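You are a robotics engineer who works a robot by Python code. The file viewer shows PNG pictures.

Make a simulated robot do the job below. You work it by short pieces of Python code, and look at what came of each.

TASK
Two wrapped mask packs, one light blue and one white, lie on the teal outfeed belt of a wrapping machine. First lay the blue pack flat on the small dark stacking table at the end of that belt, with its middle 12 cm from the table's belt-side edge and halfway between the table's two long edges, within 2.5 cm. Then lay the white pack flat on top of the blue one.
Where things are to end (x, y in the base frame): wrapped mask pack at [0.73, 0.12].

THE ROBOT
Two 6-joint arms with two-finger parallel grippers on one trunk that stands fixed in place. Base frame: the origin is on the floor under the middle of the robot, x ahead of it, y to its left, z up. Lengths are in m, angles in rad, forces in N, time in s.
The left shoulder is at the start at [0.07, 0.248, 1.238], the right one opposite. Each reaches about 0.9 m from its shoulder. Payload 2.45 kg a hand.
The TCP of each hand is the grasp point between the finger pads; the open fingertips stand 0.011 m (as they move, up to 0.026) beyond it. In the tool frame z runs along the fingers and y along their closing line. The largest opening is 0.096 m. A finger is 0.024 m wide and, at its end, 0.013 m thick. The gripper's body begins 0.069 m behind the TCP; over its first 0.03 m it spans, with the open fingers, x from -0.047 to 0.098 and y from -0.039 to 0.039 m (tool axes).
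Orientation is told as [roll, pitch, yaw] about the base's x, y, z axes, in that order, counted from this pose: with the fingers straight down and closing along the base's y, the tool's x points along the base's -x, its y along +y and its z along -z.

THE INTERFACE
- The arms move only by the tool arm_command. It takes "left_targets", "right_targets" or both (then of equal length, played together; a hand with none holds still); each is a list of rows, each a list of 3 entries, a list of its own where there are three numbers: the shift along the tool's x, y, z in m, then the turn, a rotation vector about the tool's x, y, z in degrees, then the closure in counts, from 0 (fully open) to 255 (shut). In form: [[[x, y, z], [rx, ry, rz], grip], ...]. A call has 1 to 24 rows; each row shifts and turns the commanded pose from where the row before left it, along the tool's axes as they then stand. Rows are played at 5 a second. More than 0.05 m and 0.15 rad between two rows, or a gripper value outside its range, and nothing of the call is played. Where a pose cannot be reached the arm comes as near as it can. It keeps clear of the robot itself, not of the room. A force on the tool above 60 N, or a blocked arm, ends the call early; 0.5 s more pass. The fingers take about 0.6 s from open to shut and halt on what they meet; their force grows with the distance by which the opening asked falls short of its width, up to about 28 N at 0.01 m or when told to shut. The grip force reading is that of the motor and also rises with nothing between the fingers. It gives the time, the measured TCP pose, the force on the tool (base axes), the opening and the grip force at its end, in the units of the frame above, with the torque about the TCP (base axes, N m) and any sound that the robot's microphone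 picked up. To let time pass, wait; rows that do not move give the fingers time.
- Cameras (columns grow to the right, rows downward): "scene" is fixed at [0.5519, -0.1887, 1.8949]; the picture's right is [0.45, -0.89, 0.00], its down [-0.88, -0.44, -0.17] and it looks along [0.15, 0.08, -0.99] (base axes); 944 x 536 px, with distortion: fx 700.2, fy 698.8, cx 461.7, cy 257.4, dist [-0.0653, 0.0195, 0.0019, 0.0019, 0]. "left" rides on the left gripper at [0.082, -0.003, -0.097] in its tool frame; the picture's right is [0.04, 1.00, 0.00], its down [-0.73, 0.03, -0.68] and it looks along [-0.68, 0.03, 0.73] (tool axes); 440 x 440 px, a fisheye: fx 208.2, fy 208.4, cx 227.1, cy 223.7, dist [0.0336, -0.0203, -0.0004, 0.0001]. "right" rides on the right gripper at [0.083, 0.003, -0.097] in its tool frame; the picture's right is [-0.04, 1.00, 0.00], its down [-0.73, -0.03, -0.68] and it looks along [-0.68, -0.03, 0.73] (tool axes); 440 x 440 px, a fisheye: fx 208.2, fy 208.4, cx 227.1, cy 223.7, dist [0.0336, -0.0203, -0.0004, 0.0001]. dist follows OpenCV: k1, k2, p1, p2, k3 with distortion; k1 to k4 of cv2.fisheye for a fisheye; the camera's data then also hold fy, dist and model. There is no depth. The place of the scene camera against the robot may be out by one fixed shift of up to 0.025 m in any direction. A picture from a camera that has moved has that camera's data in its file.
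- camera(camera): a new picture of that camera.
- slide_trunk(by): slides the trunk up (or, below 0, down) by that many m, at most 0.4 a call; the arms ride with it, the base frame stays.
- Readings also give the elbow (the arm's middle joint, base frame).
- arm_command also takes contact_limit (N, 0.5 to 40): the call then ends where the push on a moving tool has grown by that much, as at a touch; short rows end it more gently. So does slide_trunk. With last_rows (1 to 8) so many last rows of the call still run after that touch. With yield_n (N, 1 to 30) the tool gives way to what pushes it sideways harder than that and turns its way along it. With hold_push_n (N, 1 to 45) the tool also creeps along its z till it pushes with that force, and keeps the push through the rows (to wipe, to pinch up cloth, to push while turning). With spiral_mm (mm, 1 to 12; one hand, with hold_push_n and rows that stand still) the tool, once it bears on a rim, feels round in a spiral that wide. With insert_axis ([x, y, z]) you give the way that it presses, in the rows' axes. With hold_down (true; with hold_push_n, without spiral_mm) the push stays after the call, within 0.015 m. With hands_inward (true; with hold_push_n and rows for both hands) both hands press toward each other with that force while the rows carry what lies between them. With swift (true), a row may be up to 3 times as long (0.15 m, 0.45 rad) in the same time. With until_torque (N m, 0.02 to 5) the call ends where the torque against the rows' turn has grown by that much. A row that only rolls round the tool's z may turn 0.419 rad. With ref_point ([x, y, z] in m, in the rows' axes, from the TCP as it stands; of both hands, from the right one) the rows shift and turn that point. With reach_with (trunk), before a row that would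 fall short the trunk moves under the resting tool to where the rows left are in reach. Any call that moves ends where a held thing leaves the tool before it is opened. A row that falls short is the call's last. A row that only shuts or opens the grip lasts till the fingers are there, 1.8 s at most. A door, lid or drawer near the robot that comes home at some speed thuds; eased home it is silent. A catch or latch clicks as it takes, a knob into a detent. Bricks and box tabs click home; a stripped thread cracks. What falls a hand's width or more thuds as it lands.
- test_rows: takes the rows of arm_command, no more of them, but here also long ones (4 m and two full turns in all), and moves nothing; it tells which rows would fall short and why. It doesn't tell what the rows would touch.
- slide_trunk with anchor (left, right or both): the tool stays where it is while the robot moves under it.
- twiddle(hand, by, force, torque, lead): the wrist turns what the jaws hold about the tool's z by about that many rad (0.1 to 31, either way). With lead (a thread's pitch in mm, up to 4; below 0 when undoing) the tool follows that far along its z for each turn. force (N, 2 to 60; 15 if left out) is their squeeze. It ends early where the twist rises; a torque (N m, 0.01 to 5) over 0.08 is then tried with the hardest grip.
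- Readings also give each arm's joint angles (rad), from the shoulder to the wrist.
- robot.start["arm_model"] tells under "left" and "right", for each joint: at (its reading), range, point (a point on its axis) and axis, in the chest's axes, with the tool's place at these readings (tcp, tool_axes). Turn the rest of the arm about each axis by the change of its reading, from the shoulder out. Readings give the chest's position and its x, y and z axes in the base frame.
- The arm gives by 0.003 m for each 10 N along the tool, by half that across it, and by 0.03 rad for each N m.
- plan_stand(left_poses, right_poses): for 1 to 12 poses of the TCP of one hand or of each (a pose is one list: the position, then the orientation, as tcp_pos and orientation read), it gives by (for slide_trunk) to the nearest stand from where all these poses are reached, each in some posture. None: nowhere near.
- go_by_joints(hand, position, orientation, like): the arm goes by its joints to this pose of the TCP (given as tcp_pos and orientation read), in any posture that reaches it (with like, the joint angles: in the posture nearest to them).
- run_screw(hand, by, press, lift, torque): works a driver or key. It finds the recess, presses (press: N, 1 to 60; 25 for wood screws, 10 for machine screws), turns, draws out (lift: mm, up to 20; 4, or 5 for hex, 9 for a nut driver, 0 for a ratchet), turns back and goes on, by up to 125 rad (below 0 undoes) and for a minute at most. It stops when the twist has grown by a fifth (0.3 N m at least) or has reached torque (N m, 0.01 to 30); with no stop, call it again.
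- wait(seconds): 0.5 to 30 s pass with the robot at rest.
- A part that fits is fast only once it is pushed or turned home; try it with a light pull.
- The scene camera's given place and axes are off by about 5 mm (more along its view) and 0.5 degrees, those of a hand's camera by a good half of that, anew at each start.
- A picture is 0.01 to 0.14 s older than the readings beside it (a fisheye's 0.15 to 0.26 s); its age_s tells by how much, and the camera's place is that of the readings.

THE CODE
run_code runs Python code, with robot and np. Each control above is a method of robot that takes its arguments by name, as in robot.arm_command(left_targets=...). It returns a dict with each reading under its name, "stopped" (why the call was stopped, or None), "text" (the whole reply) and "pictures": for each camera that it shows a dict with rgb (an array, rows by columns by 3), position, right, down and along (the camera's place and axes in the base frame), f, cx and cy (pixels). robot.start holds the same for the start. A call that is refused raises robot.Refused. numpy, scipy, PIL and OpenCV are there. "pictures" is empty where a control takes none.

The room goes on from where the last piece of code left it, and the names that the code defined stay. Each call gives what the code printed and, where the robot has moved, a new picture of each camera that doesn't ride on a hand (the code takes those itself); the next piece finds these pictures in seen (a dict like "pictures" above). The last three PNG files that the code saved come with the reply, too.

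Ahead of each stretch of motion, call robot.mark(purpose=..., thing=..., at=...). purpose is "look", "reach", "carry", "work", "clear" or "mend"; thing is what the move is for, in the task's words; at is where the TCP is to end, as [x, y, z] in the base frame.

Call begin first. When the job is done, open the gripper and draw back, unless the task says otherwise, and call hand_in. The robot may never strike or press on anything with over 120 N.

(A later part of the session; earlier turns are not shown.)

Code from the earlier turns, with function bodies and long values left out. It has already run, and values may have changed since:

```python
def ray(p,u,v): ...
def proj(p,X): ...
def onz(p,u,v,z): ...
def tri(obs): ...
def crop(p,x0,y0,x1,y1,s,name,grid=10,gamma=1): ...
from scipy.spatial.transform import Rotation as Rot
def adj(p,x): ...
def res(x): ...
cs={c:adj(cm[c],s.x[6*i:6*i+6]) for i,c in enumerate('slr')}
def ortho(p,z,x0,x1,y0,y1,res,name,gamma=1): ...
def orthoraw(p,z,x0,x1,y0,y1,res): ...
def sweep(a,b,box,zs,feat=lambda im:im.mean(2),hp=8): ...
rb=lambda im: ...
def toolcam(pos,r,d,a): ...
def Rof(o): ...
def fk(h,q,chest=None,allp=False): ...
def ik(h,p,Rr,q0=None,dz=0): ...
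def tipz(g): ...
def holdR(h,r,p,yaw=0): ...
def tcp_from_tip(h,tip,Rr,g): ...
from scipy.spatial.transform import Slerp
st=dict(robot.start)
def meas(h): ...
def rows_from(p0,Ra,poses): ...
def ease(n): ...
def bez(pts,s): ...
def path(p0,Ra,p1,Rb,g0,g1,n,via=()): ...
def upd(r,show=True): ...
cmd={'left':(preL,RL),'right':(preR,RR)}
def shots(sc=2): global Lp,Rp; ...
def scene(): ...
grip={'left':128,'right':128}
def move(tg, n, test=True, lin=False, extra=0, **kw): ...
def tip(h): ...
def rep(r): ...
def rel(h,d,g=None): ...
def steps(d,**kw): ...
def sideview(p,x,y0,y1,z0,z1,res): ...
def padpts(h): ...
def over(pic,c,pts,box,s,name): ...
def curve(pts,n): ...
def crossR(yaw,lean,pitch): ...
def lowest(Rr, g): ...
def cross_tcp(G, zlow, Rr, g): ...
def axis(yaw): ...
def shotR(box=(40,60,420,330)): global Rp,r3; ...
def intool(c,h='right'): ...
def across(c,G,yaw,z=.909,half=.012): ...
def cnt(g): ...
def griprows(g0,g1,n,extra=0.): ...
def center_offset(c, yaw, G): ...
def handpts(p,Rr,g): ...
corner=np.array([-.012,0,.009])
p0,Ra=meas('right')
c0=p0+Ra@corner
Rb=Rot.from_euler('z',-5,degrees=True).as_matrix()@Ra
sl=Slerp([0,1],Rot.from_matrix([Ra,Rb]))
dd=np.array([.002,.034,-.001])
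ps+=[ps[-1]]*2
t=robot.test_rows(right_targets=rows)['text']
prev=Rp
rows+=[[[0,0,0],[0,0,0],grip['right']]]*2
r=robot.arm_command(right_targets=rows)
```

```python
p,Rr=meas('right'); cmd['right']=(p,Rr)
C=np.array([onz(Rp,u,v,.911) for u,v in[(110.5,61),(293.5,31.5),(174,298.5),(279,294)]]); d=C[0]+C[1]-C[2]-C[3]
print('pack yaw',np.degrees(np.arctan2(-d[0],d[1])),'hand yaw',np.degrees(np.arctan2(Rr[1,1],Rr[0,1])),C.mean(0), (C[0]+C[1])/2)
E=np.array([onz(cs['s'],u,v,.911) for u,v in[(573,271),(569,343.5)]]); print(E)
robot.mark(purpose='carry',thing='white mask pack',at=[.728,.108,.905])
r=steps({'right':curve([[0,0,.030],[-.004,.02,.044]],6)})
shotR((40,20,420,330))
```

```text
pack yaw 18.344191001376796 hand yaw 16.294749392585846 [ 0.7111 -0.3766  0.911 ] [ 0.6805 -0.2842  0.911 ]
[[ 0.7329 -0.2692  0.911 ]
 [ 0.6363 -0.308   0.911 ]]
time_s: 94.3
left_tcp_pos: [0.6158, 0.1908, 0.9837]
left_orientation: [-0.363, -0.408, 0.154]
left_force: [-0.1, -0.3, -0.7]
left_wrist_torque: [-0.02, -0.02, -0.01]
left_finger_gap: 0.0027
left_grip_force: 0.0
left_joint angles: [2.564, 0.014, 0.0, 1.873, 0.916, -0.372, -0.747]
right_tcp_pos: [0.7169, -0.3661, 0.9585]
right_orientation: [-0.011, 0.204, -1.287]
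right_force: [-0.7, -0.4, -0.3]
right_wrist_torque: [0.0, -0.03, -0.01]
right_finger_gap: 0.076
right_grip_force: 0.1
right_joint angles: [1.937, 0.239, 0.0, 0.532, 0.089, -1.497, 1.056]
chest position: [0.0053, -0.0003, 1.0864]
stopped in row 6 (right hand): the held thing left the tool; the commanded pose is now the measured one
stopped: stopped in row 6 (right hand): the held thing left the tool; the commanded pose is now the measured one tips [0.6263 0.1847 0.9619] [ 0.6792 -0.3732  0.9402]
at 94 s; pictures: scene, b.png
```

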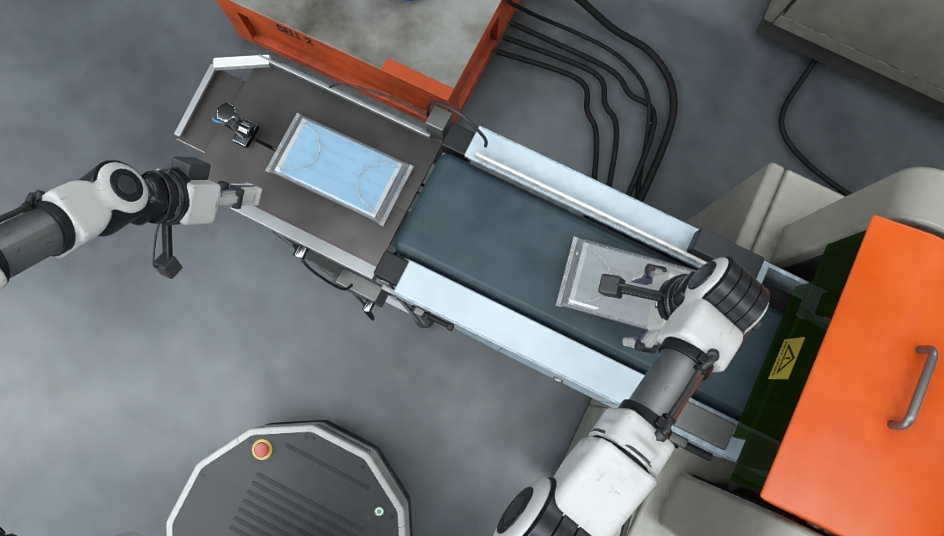

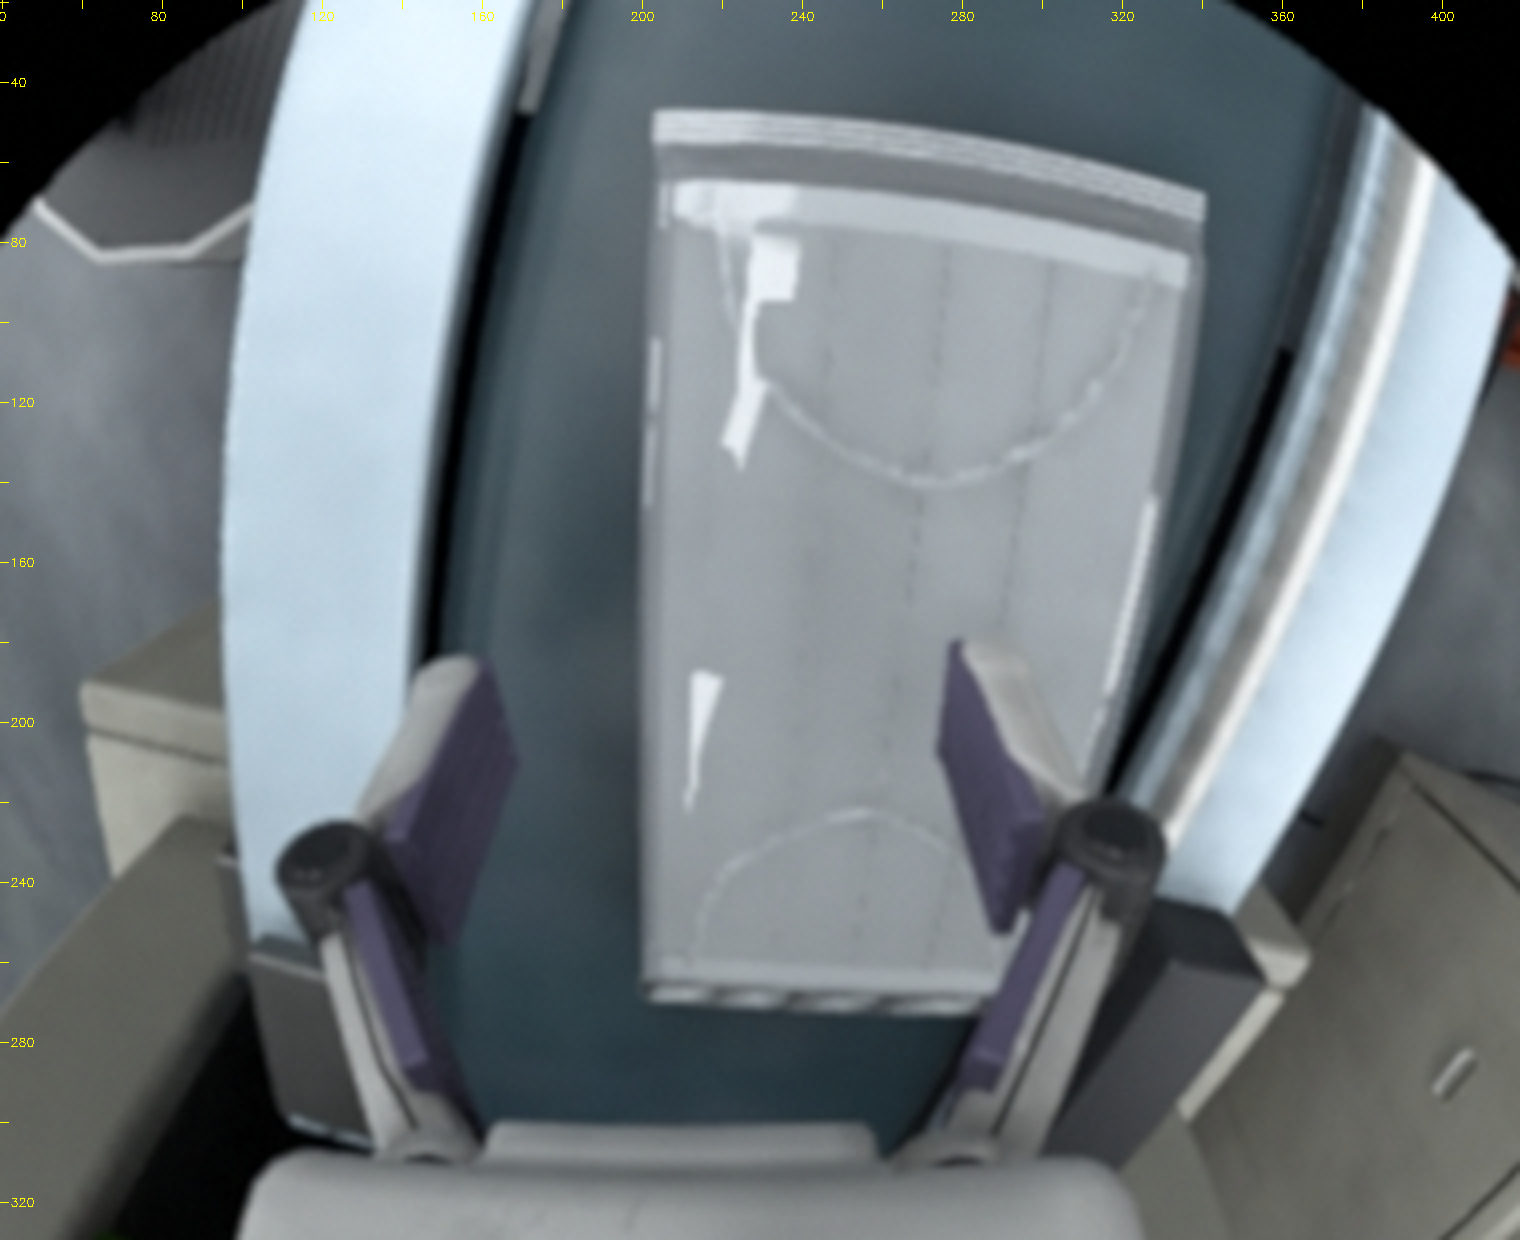

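```python
s3=scene(); ortho(s3,0.911,0.62,0.86,-0.52,-0.2,0.0003,'c.png')
C=np.array([onz(Rp,u,v,.911) for u,v in[(202.5,47),(340.5,68),(200.5,270)]]); d=C[0]-C[2]
yawW=np.degrees(np.arctan2(-d[0],d[1])); cc=(C[1]+C[2])/2; print(C,yawW,cc)
p,Rr=meas('right'); o,dd=ray(Rp,219.5,180); m=o+dd*.139; print('cam bias',(m-p)@Rr[:,1])
print(np.array([onz(s3,u,v,.911) for u,v in[(573,236),(556,305.5)]]))
cW=cc[:2]+.006*Rr[:2,1]+[0,-.002]; print(cW)
for lam in(0,3,6):
    Rw=crossR(yawW,lam,0); t=cross_tcp(cW,.900,Rw,.096); print(lam,t,ik('right',t+[-.008,0,.02],Rw,st['right_joint angles'],-.15))
```

```text
[[ 0.6727 -0.2637  0.911 ]
 [ 0.7746 -0.2446  0.911 ]
 [ 0.7113 -0.4631  0.911 ]] 10.967683750472723 [ 0.7429 -0.3539  0.911 ]
cam bias -0.00437265564291604
[[ 0.7795 -0.2475  0.911 ]
 [ 0.6769 -0.2685  0.911 ]]
[ 0.7487 -0.3542]
0 [ 0.7487 -0.3542  0.911 ] (array([ 1.8747,  0.1591,  0.    ,  0.5001, -0.0485, -1.3712,  1.2369]), np.float64(1.2423216877564957e-09))
3 [ 0.7487 -0.3543  0.9116] (array([ 1.8387,  0.1731,  0.    ,  0.42  ,  0.0034, -1.4333,  1.2121]), np.float64(2.03339170464463e-09))
6 [ 0.7487 -0.3544  0.9122] (array([ 1.7767,  0.1863,  0.    ,  0.2857,  0.0595, -1.5259,  1.1936]), np.float64(1.3673466928929272e-10))
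at 94 s; pictures: c.png
```

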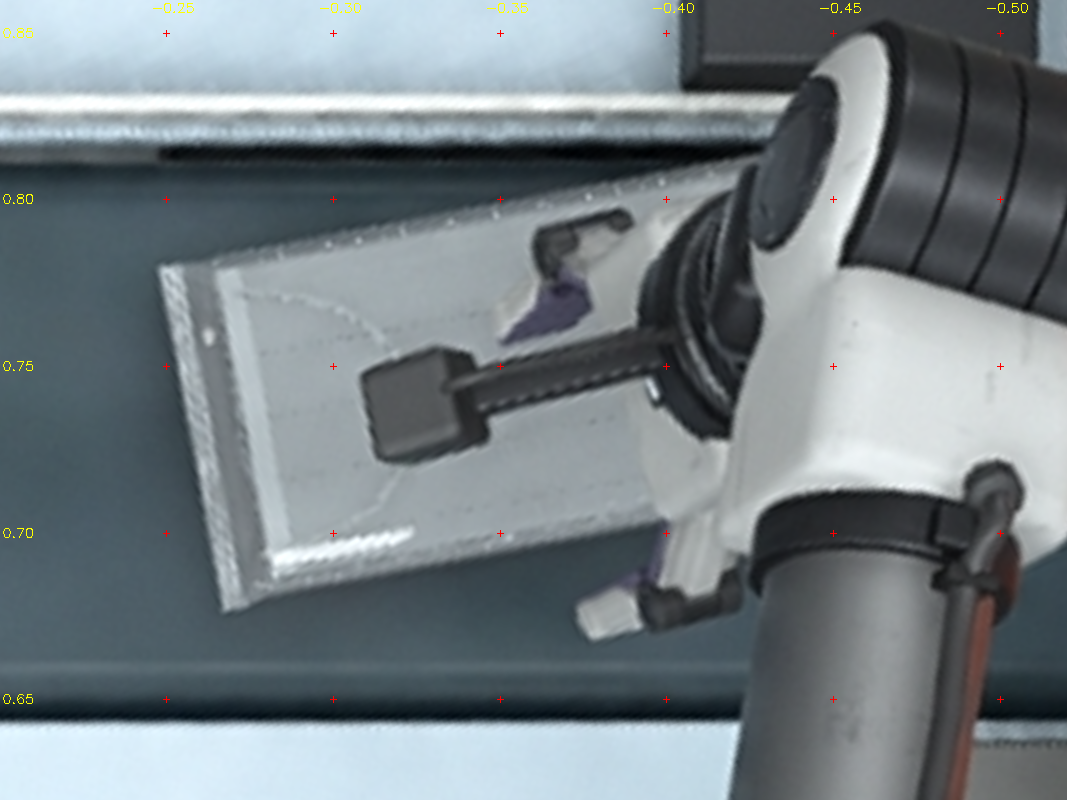

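```python
yawW=11.2; RW=crossR(yawW,3,0); tW=cross_tcp(np.array([.749,-.3565]),.900,RW,.096)
robot.mark(purpose='mend',thing='white mask pack',at=[float(x) for x in tW])
cmd['right']=meas('right'); grip['right']=0
r=move({'right':(tW+[0,0,.027],RW,0,[tW+[-.005,0,.04]])},6)
shotR((40,20,420,330)); p,Rr=meas('right')
print([ (t,across(Rp,p[:2]+t*axis(yawW),yawW,z=.913,half=.005).mean().round(4)) for t in(-.06,-.03,.02,.04)],center_offset(Rp,yawW,p[:2])[1])
```

```text
NOT RUN right hand would fall short: row 4 (row 4: the arm is stretched; short by 0.009 m and 0.035 rad; the last pose is in reach with the trunk moved by 0.05 m; with reach_with the robot looks for a place from which the rows are in reach)
[(-0.06, np.float64(0.019)), (-0.03, np.float64(0.012)), (0.02, np.float64(0.0016)), (0.04, np.float64(-0.0307))] -0.005999275261060732
at 94 s; pictures: scene, b.png
```

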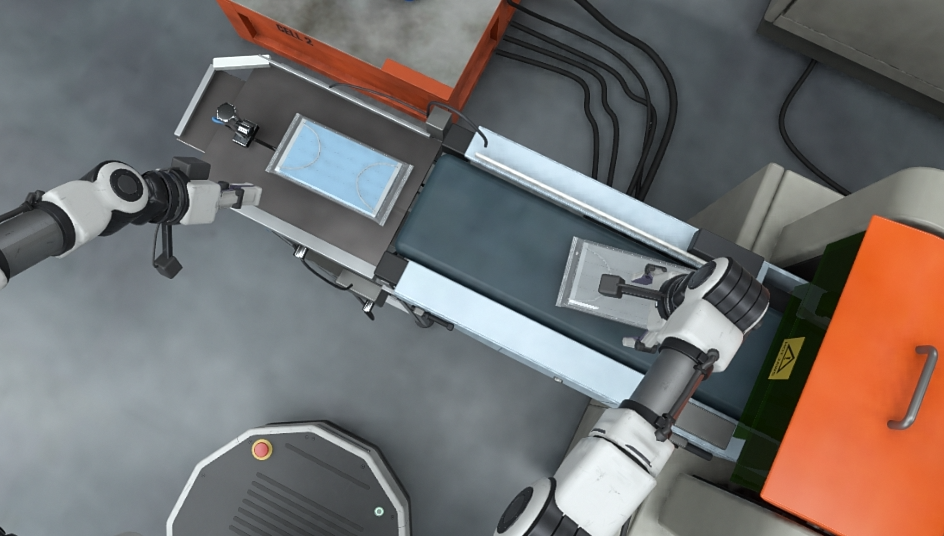

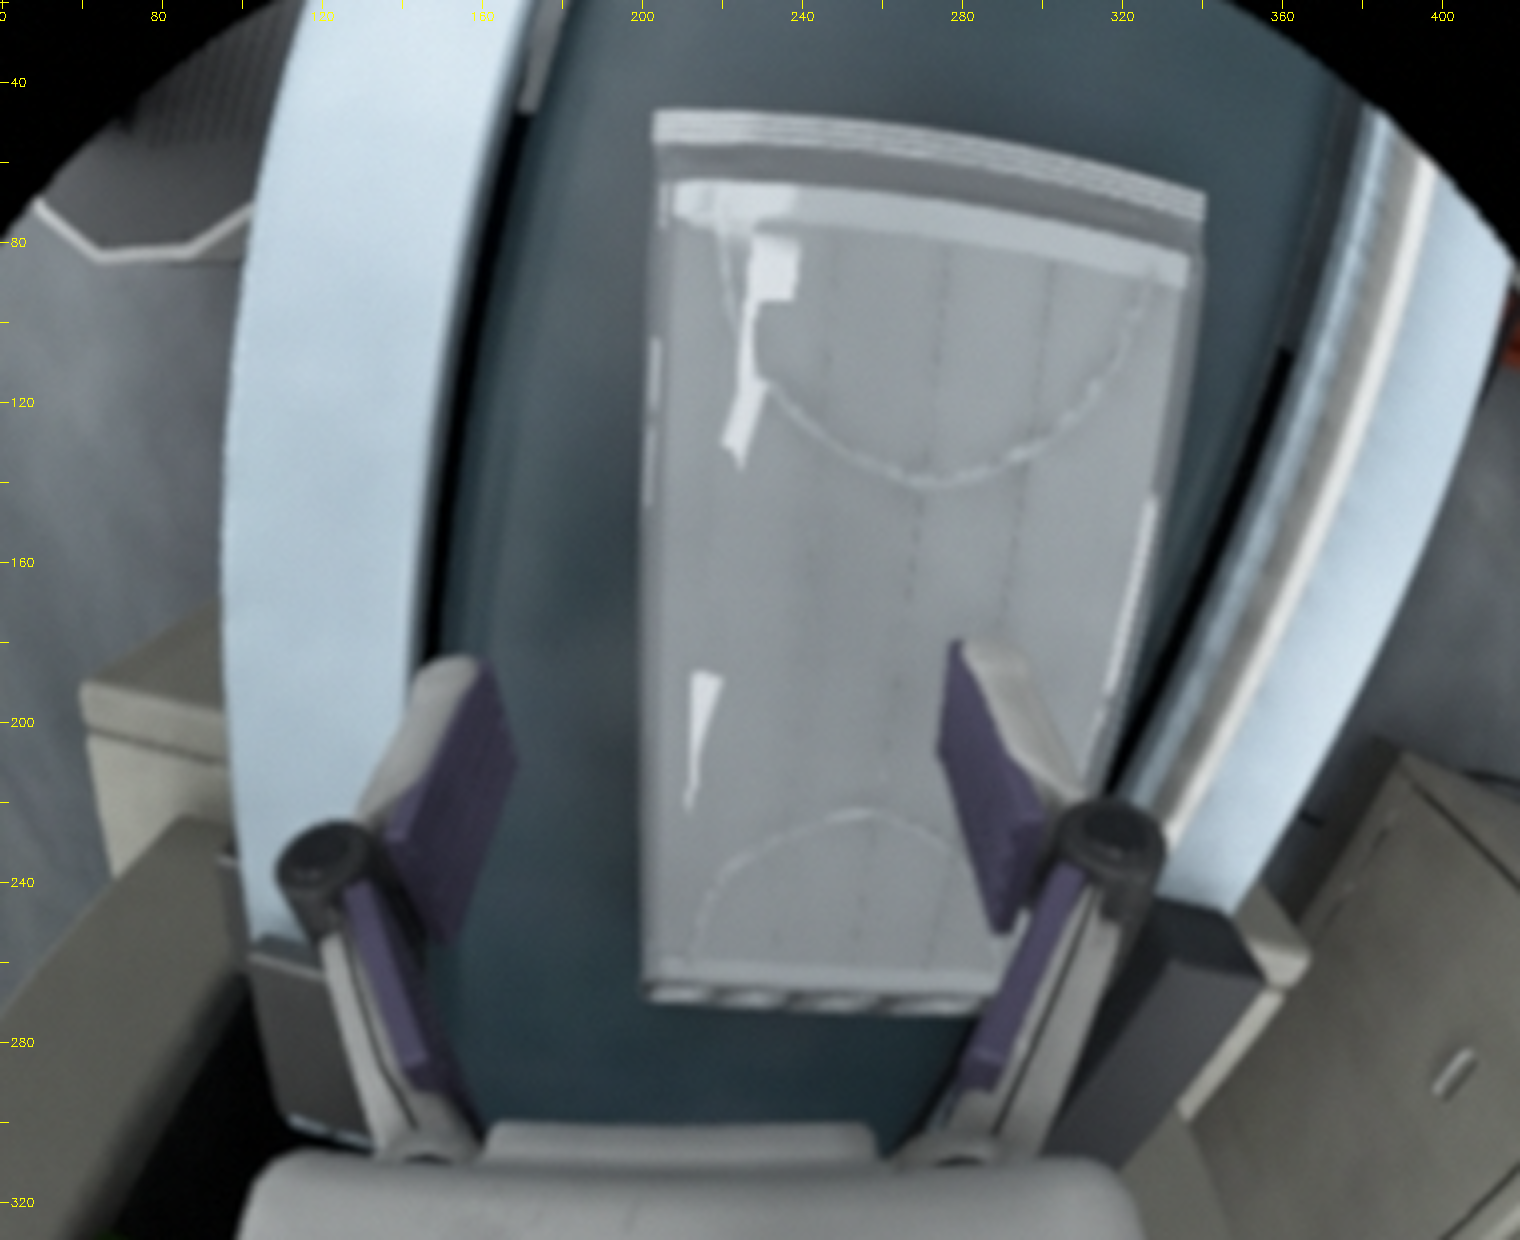

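```python
p0,Ra=meas('right')
for lam in(2,1,0,-2):
    RW=crossR(yawW,lam,0); tW=cross_tcp(np.array([.749,-.356]),.900,RW,.096); sl=Slerp([0,1],Rot.from_matrix([Ra,RW]))
    ps=[(bez([p0,tW+[-.012,0,.04],tW+[0,0,.027]],s),sl(min(1,s*1.25)).as_matrix(),0) for s in ease(8)]
    ps2=ps+[(tW+[0,0,.027-.005*i],RW,0) for i in range(1,8)]
    t=robot.test_rows(right_targets=rows_from(p0,Ra,ps2))['text']; print(lam,t)
    if 'every row is in reach' in t: break
if 'every row is in reach' in t:
    r=robot.arm_command(right_targets=rows_from(p0,Ra,ps)); upd(r,False); rep(r); cmd['right']=meas('right')
    shotR((40,20,420,330)); p,Rr=meas('right')
    print([ (t,across(Rp,p[:2]+t*axis(yawW),yawW,z=.913,half=.005).mean().round(4)) for t in(-.06,-.03,.02,.04)],center_offset(Rp,yawW,p[:2])[1])
```

```text
2 every row is in reach
time_s: 97.3
left_tcp_pos: [0.6159, 0.1909, 0.984]
left_orientation: [-0.363, -0.408, 0.154]
left_force: [0.5, 0.5, -0.4]
left_wrist_torque: [-0.01, -0.02, 0.0]
left_finger_gap: 0.0027
left_grip_force: 0.0
left_joint angles: [2.571, 0.014, 0.0, 1.871, 0.897, -0.377, -0.726]
right_tcp_pos: [0.7519, -0.3566, 0.9386]
right_orientation: [0.003, 0.032, -1.378]
right_force: [-0.6, 0.6, -0.9]
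right_wrist_torque: [-0.02, 0.03, 0.0]
right_finger_gap: 0.0961
right_grip_force: 0.0
right_joint angles: [1.785, 0.168, 0.0, 0.251, -0.003, -1.532, 1.215]
chest position: [0.0046, -0.0012, 1.0818]
stopped: None tips [0.6264 0.1848 0.9622] [ 0.7047 -0.3655  0.9275]
[(-0.06, np.float64(0.0013)), (-0.03, np.float64(-0.0085)), (0.02, np.float64(-0.0035)), (0.04, np.float64(-0.0014))] -0.00666476334798474
at 97 s; pictures: scene, b.png
```

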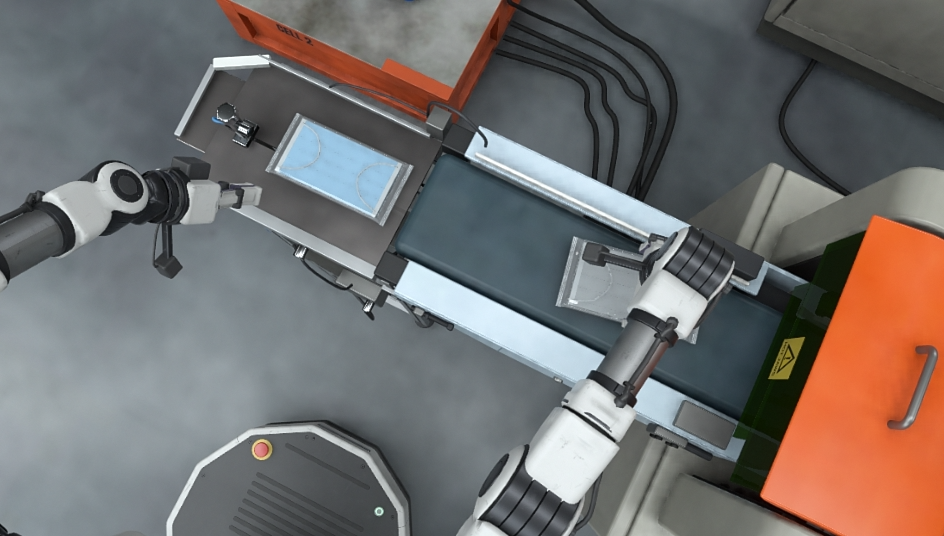

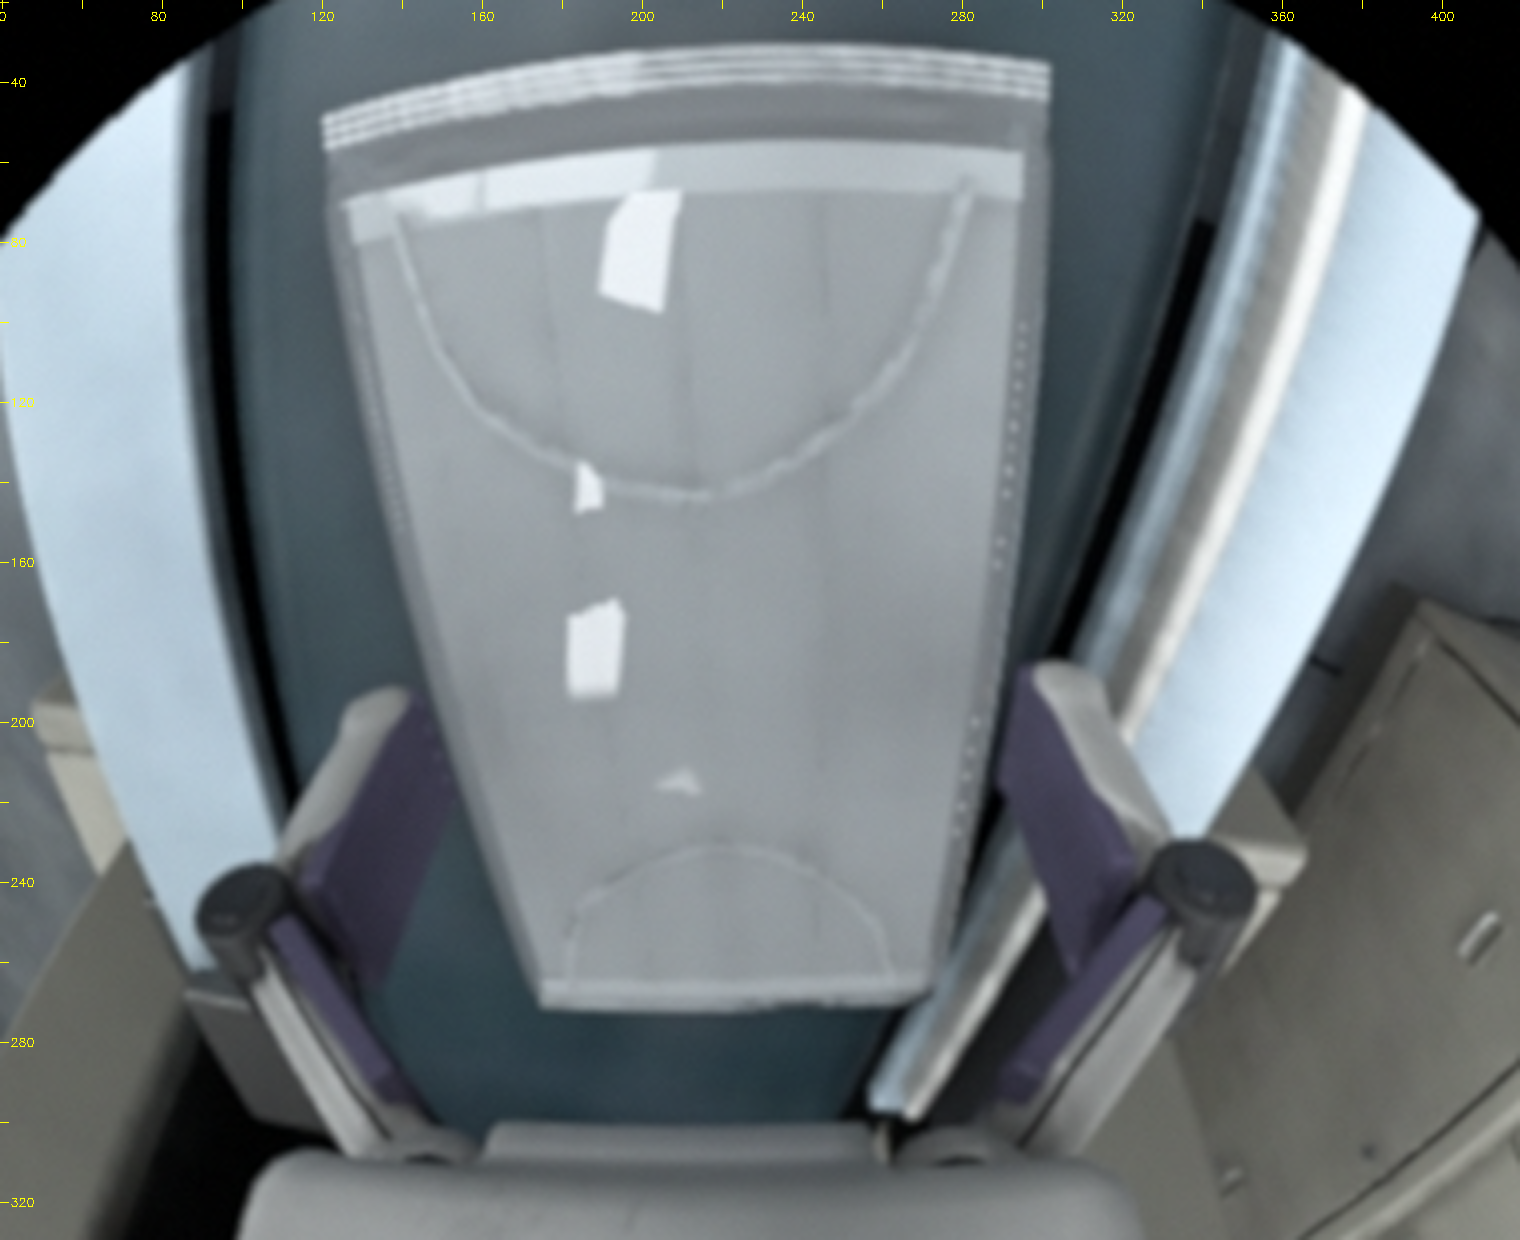

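```python
r=steps({'right':[[-.0008,0,-.003],[-.0004,0,-.004]]+[[0,0,-.004]]*3+[[0,0,-.003]]*2+[[0,0,-.002]]*2+[[0,0,-.0015]]*2+[[0,0,0]]*2},contact_limit=18)
shotR(); crop(Rp,115,160,325,270,6,'a.png')
print(meas('right')[0][2]+lowest(meas('right')[1],st['right_finger_gap']))
```

```text
time_s: 100.1
left_tcp_pos: [0.6154, 0.1912, 0.9838]
left_orientation: [-0.363, -0.408, 0.154]
left_force: [-0.9, -1.2, 0.0]
left_mean force: [0.18, -0.07, 0.06]
left_wrist_torque: [0.01, 0.05, 0.01]
left_finger_gap: 0.0027
left_grip_force: 0.0
left_joint angles: [2.562, 0.014, 0.0, 1.873, 0.916, -0.372, -0.747]
right_tcp_pos: [0.7473, -0.3571, 0.9113]
right_orientation: [0.004, 0.029, -1.377]
right_force: [1.0, -2.7, 9.2]
right_mean force: [2.44, -2.53, 8.91]
right_wrist_torque: [-0.17, 0.01, 0.05]
right_finger_gap: 0.0964
right_grip_force: 1.0
right_joint angles: [1.82, 0.171, 0.0, 0.435, -0.014, -1.384, 1.215]
chest position: [0.0044, -0.0004, 1.0862]
stopped: None tips [0.6259 0.1851 0.962 ] [ 0.7    -0.3661  0.9003]
0.8999514319254289
at 100 s; pictures: scene, b.png, a.png
```

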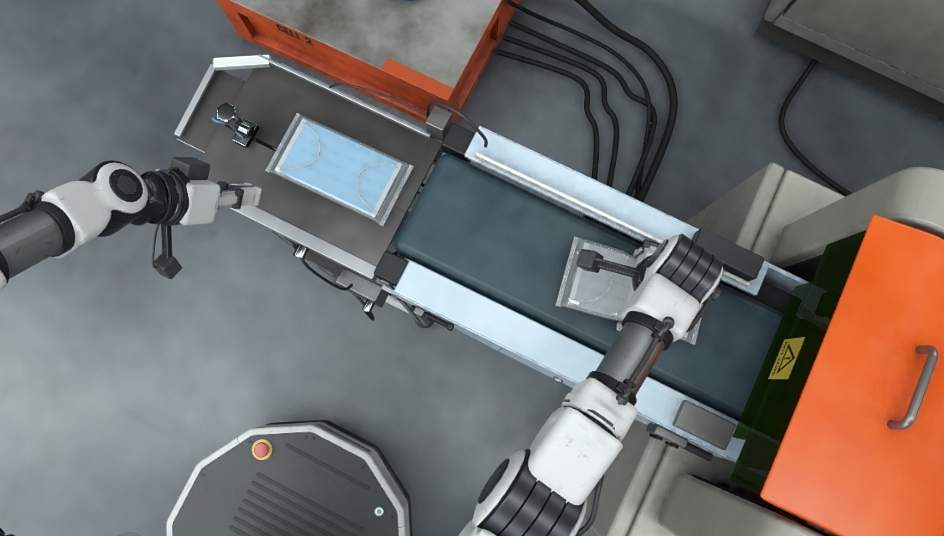

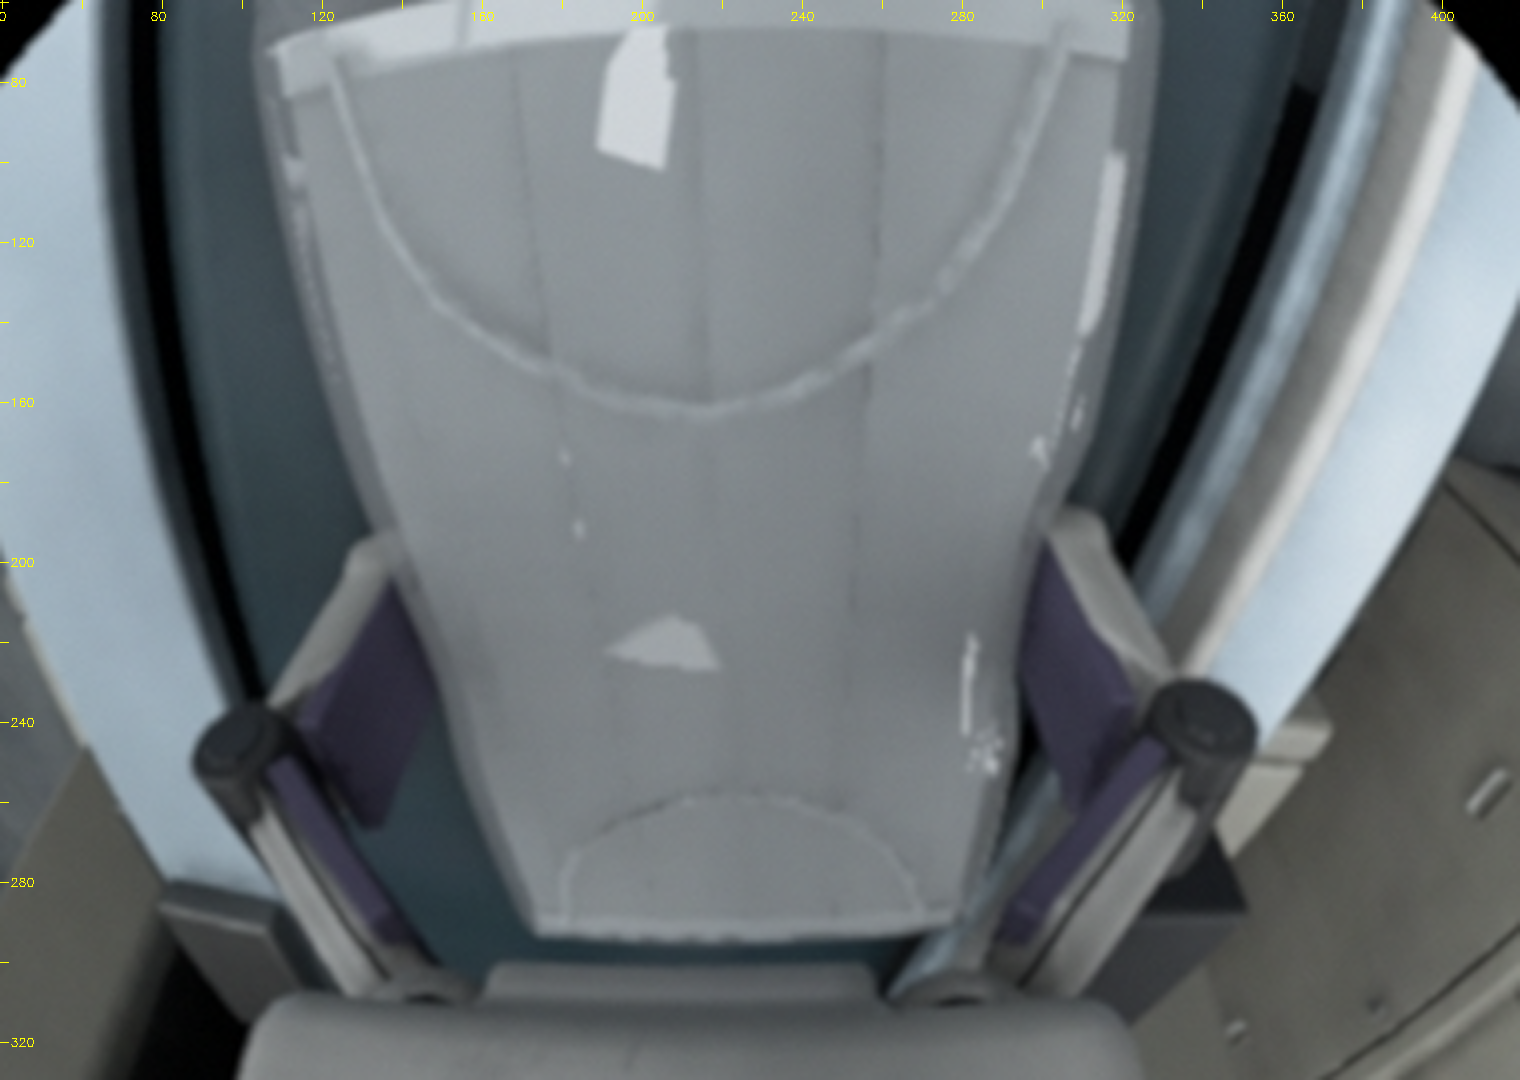

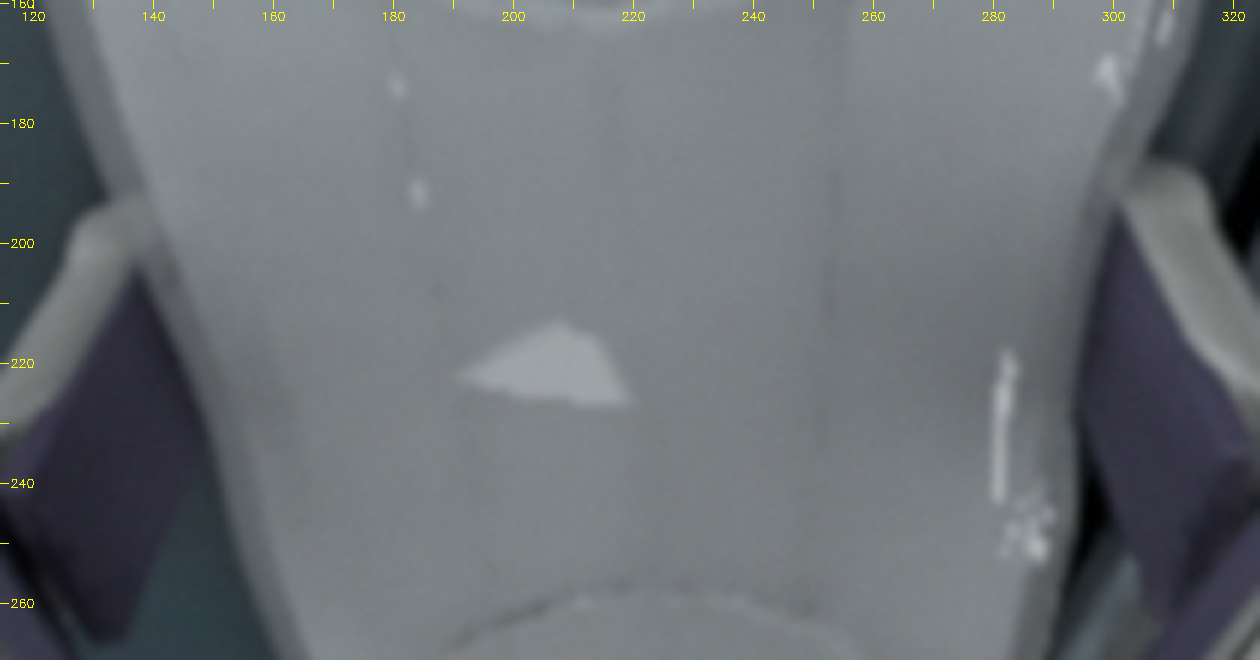

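```python
rows=[[[0,0,-.002],[0,0,0],0]]+griprows(.096,.085,2); grip['right']=rows[-1][2]; rows+=[[[0,0,0],[0,0,0],grip['right']]]*1
r=robot.arm_command(right_targets=rows); upd(r,False); rep(r)
shotR(); crop(Rp,115,160,325,270,6,'a.png')
cmd['right']=meas('right')
robot.mark(purpose='carry',thing='white mask pack',at=[.728,.108,.905])
r=steps({'right':curve([[-.002,0,.025],[-.012,.02,.040]],8)})
shotR((40,20,420,330))
```

```text
time_s: 101.1
left_tcp_pos: [0.6157, 0.1911, 0.9836]
left_orientation: [-0.363, -0.408, 0.154]
left_force: [0.4, 0.1, 1.6]
left_wrist_torque: [-0.01, 0.0, -0.01]
left_finger_gap: 0.0027
left_grip_force: 0.0
left_joint angles: [2.562, 0.012, 0.0, 1.873, 0.915, -0.372, -0.747]
right_tcp_pos: [0.7494, -0.3561, 0.9152]
right_orientation: [0.0, 0.029, -1.377]
right_force: [-3.1, -0.7, 5.6]
right_wrist_torque: [-0.03, -0.02, 0.0]
right_finger_gap: 0.0873
right_grip_force: 2.8
right_joint angles: [1.81, 0.169, 0.0, 0.396, -0.012, -1.417, 1.215]
chest position: [0.0048, -0.0005, 1.0861]
stopped: None tips [0.6262 0.185  0.9618] [ 0.7065 -0.3641  0.9002]
time_s: 103.8
left_tcp_pos: [0.6159, 0.1911, 0.9836]
left_orientation: [-0.363, -0.408, 0.154]
left_force: [-0.5, -0.3, 0.0]
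left_wrist_torque: [-0.02, 0.0, -0.02]
left_finger_gap: 0.0027
left_grip_force: 0.1
left_joint angles: [2.564, 0.014, 0.0, 1.874, 0.916, -0.37, -0.749]
right_tcp_pos: [0.7371, -0.336, 0.9544]
right_orientation: [-0.002, 0.029, -1.377]
right_force: [0.3, -0.2, -0.4]
right_wrist_torque: [0.02, 0.0, -0.02]
right_finger_gap: 0.0848
right_grip_force: 2.2
right_joint angles: [1.967, 0.145, 0.0, 0.613, -0.028, -1.358, 1.248]
chest position: [0.0052, -0.0012, 1.086]
stopped: None tips [0.6264 0.185  0.9618] [ 0.6954 -0.3437  0.9384]
at 104 s; pictures: scene, a.png, b.png
```

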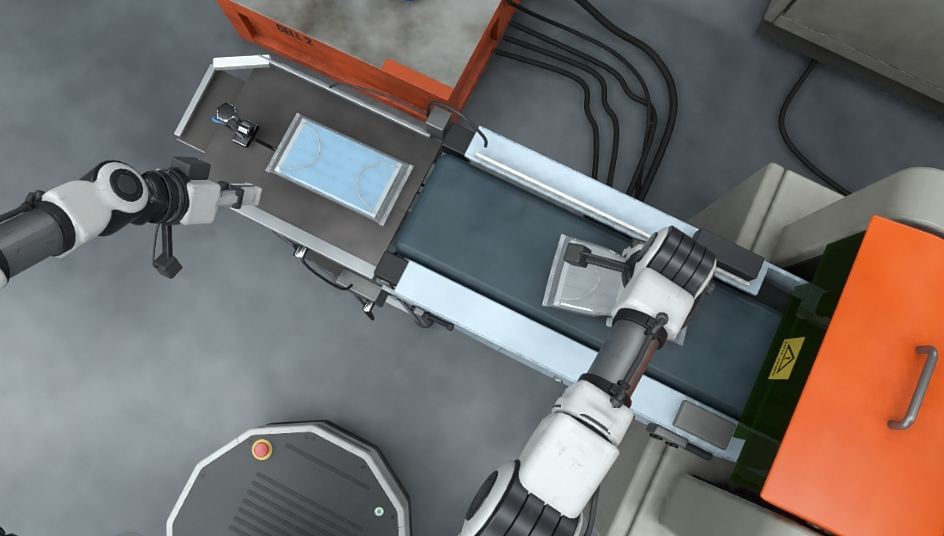

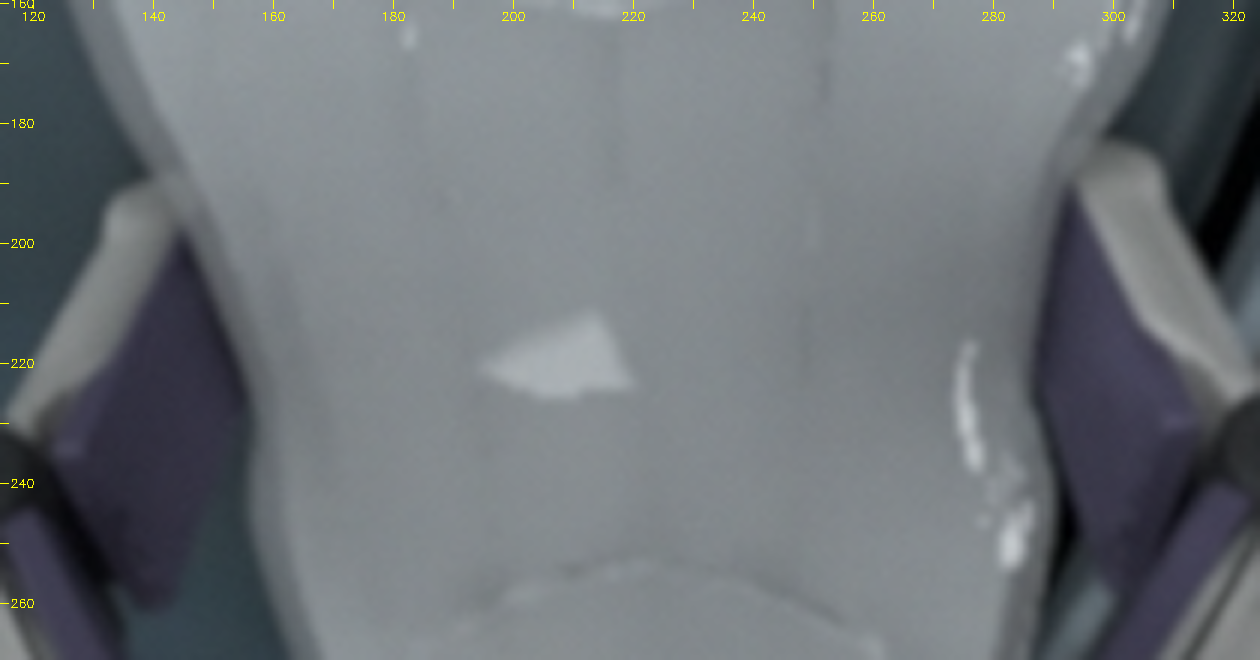

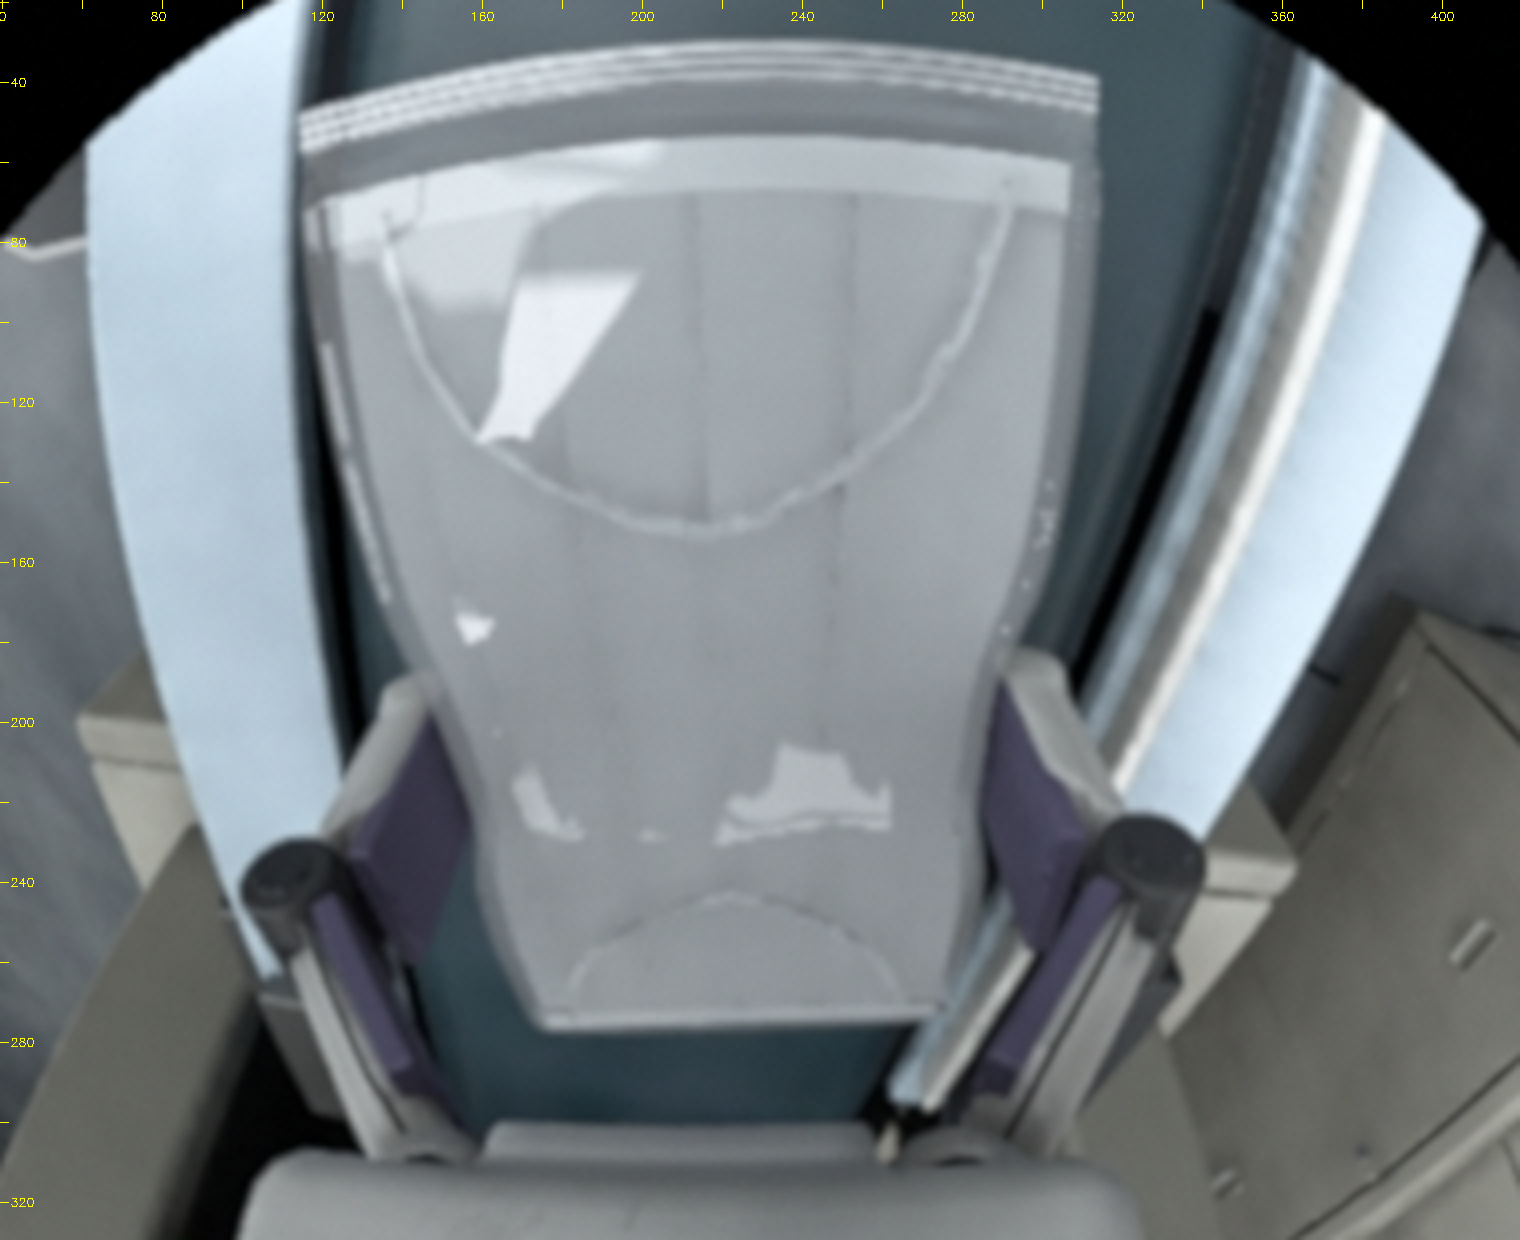

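```python
p0,Ra=meas('right'); RE=crossR(1,27,6); end=cross_tcp(np.array([.727,.101]),.945,RE,.085)
pts=[p0,p0+[-.008,.12,.005],[.722,-.05,.985],[.722,.07,1.0],np.r_[end[:2],.995],end]
ss=np.linspace(0,1,200); B=np.array([bez(pts,s) for s in ss]); Ls=np.r_[0,np.cumsum(np.linalg.norm(np.diff(B,axis=0),axis=1))]
ps=[]
for e in ease(18):
    p=bez(pts,np.interp(e*Ls[-1],Ls,ss)); f=np.clip((p[1]-p0[1])/(end[1]-p0[1]),0,1)
    ps.append((p,crossR(11.1-10.1*min(1,f*1.4),1.7+25.3*f**2.5,6*f**1.5),grip['right']))
rows=rows_from(p0,Ra,ps); t=robot.test_rows(right_targets=rows)['text']; print(t)
if 'every row is in reach' in t:
    r=robot.arm_command(right_targets=rows); upd(r,False); rep(r); cmd['right']=meas('right')
    shotR((40,0,420,330)); Lp=robot.camera(camera='left')['pictures']['left']; crop(Lp,40,40,400,320,4,'a.png',grid=20)
print(np.array([p[0] for p in ps]))
```

```text
every row is in reach
time_s: 108.6
left_tcp_pos: [0.615, 0.1921, 0.9842]
left_orientation: [-0.363, -0.408, 0.152]
left_force: [-0.1, -0.4, 0.1]
left_wrist_torque: [-0.01, 0.0, -0.03]
left_finger_gap: 0.0027
left_grip_force: 0.0
left_joint angles: [2.564, 0.014, 0.0, 1.874, 0.916, -0.37, -0.749]
right_tcp_pos: [0.7272, 0.0929, 0.9711]
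right_orientation: [0.121, 0.471, -1.501]
right_force: [-0.7, 0.0, -0.3]
right_wrist_torque: [-0.02, 0.01, 0.01]
right_finger_gap: 0.0848
right_grip_force: 2.3
right_joint angles: [1.913, -0.377, 0.0, 0.475, 0.572, -1.189, 1.745]
chest position: [0.0041, 0.0001, 1.0858]
stopped: None tips [0.6255 0.186  0.9624] [0.6865 0.0996 0.9523]
[[ 0.7368 -0.3321  0.9546]
 [ 0.7361 -0.3209  0.9551]
 [ 0.735  -0.3034  0.9562]
 [ 0.7337 -0.2804  0.958 ]
 [ 0.7322 -0.253   0.9604]
 [ 0.7307 -0.2219  0.9635]
 [ 0.7292 -0.1882  0.9671]
 [ 0.7278 -0.1527  0.9711]
 [ 0.7265 -0.1162  0.9753]
 [ 0.7254 -0.0798  0.9795]
 [ 0.7246 -0.0442  0.9834]
 [ 0.7241 -0.0105  0.9867]
 [ 0.7239  0.0207  0.9891]
 [ 0.724   0.0483  0.99  ]
 [ 0.7244  0.0712  0.9886]
 [ 0.7251  0.0877  0.983 ]
 [ 0.7256  0.0932  0.9736]
 [ 0.7256  0.0935  0.9696]]
at 109 s; pictures: scene, b.png, a.png
```

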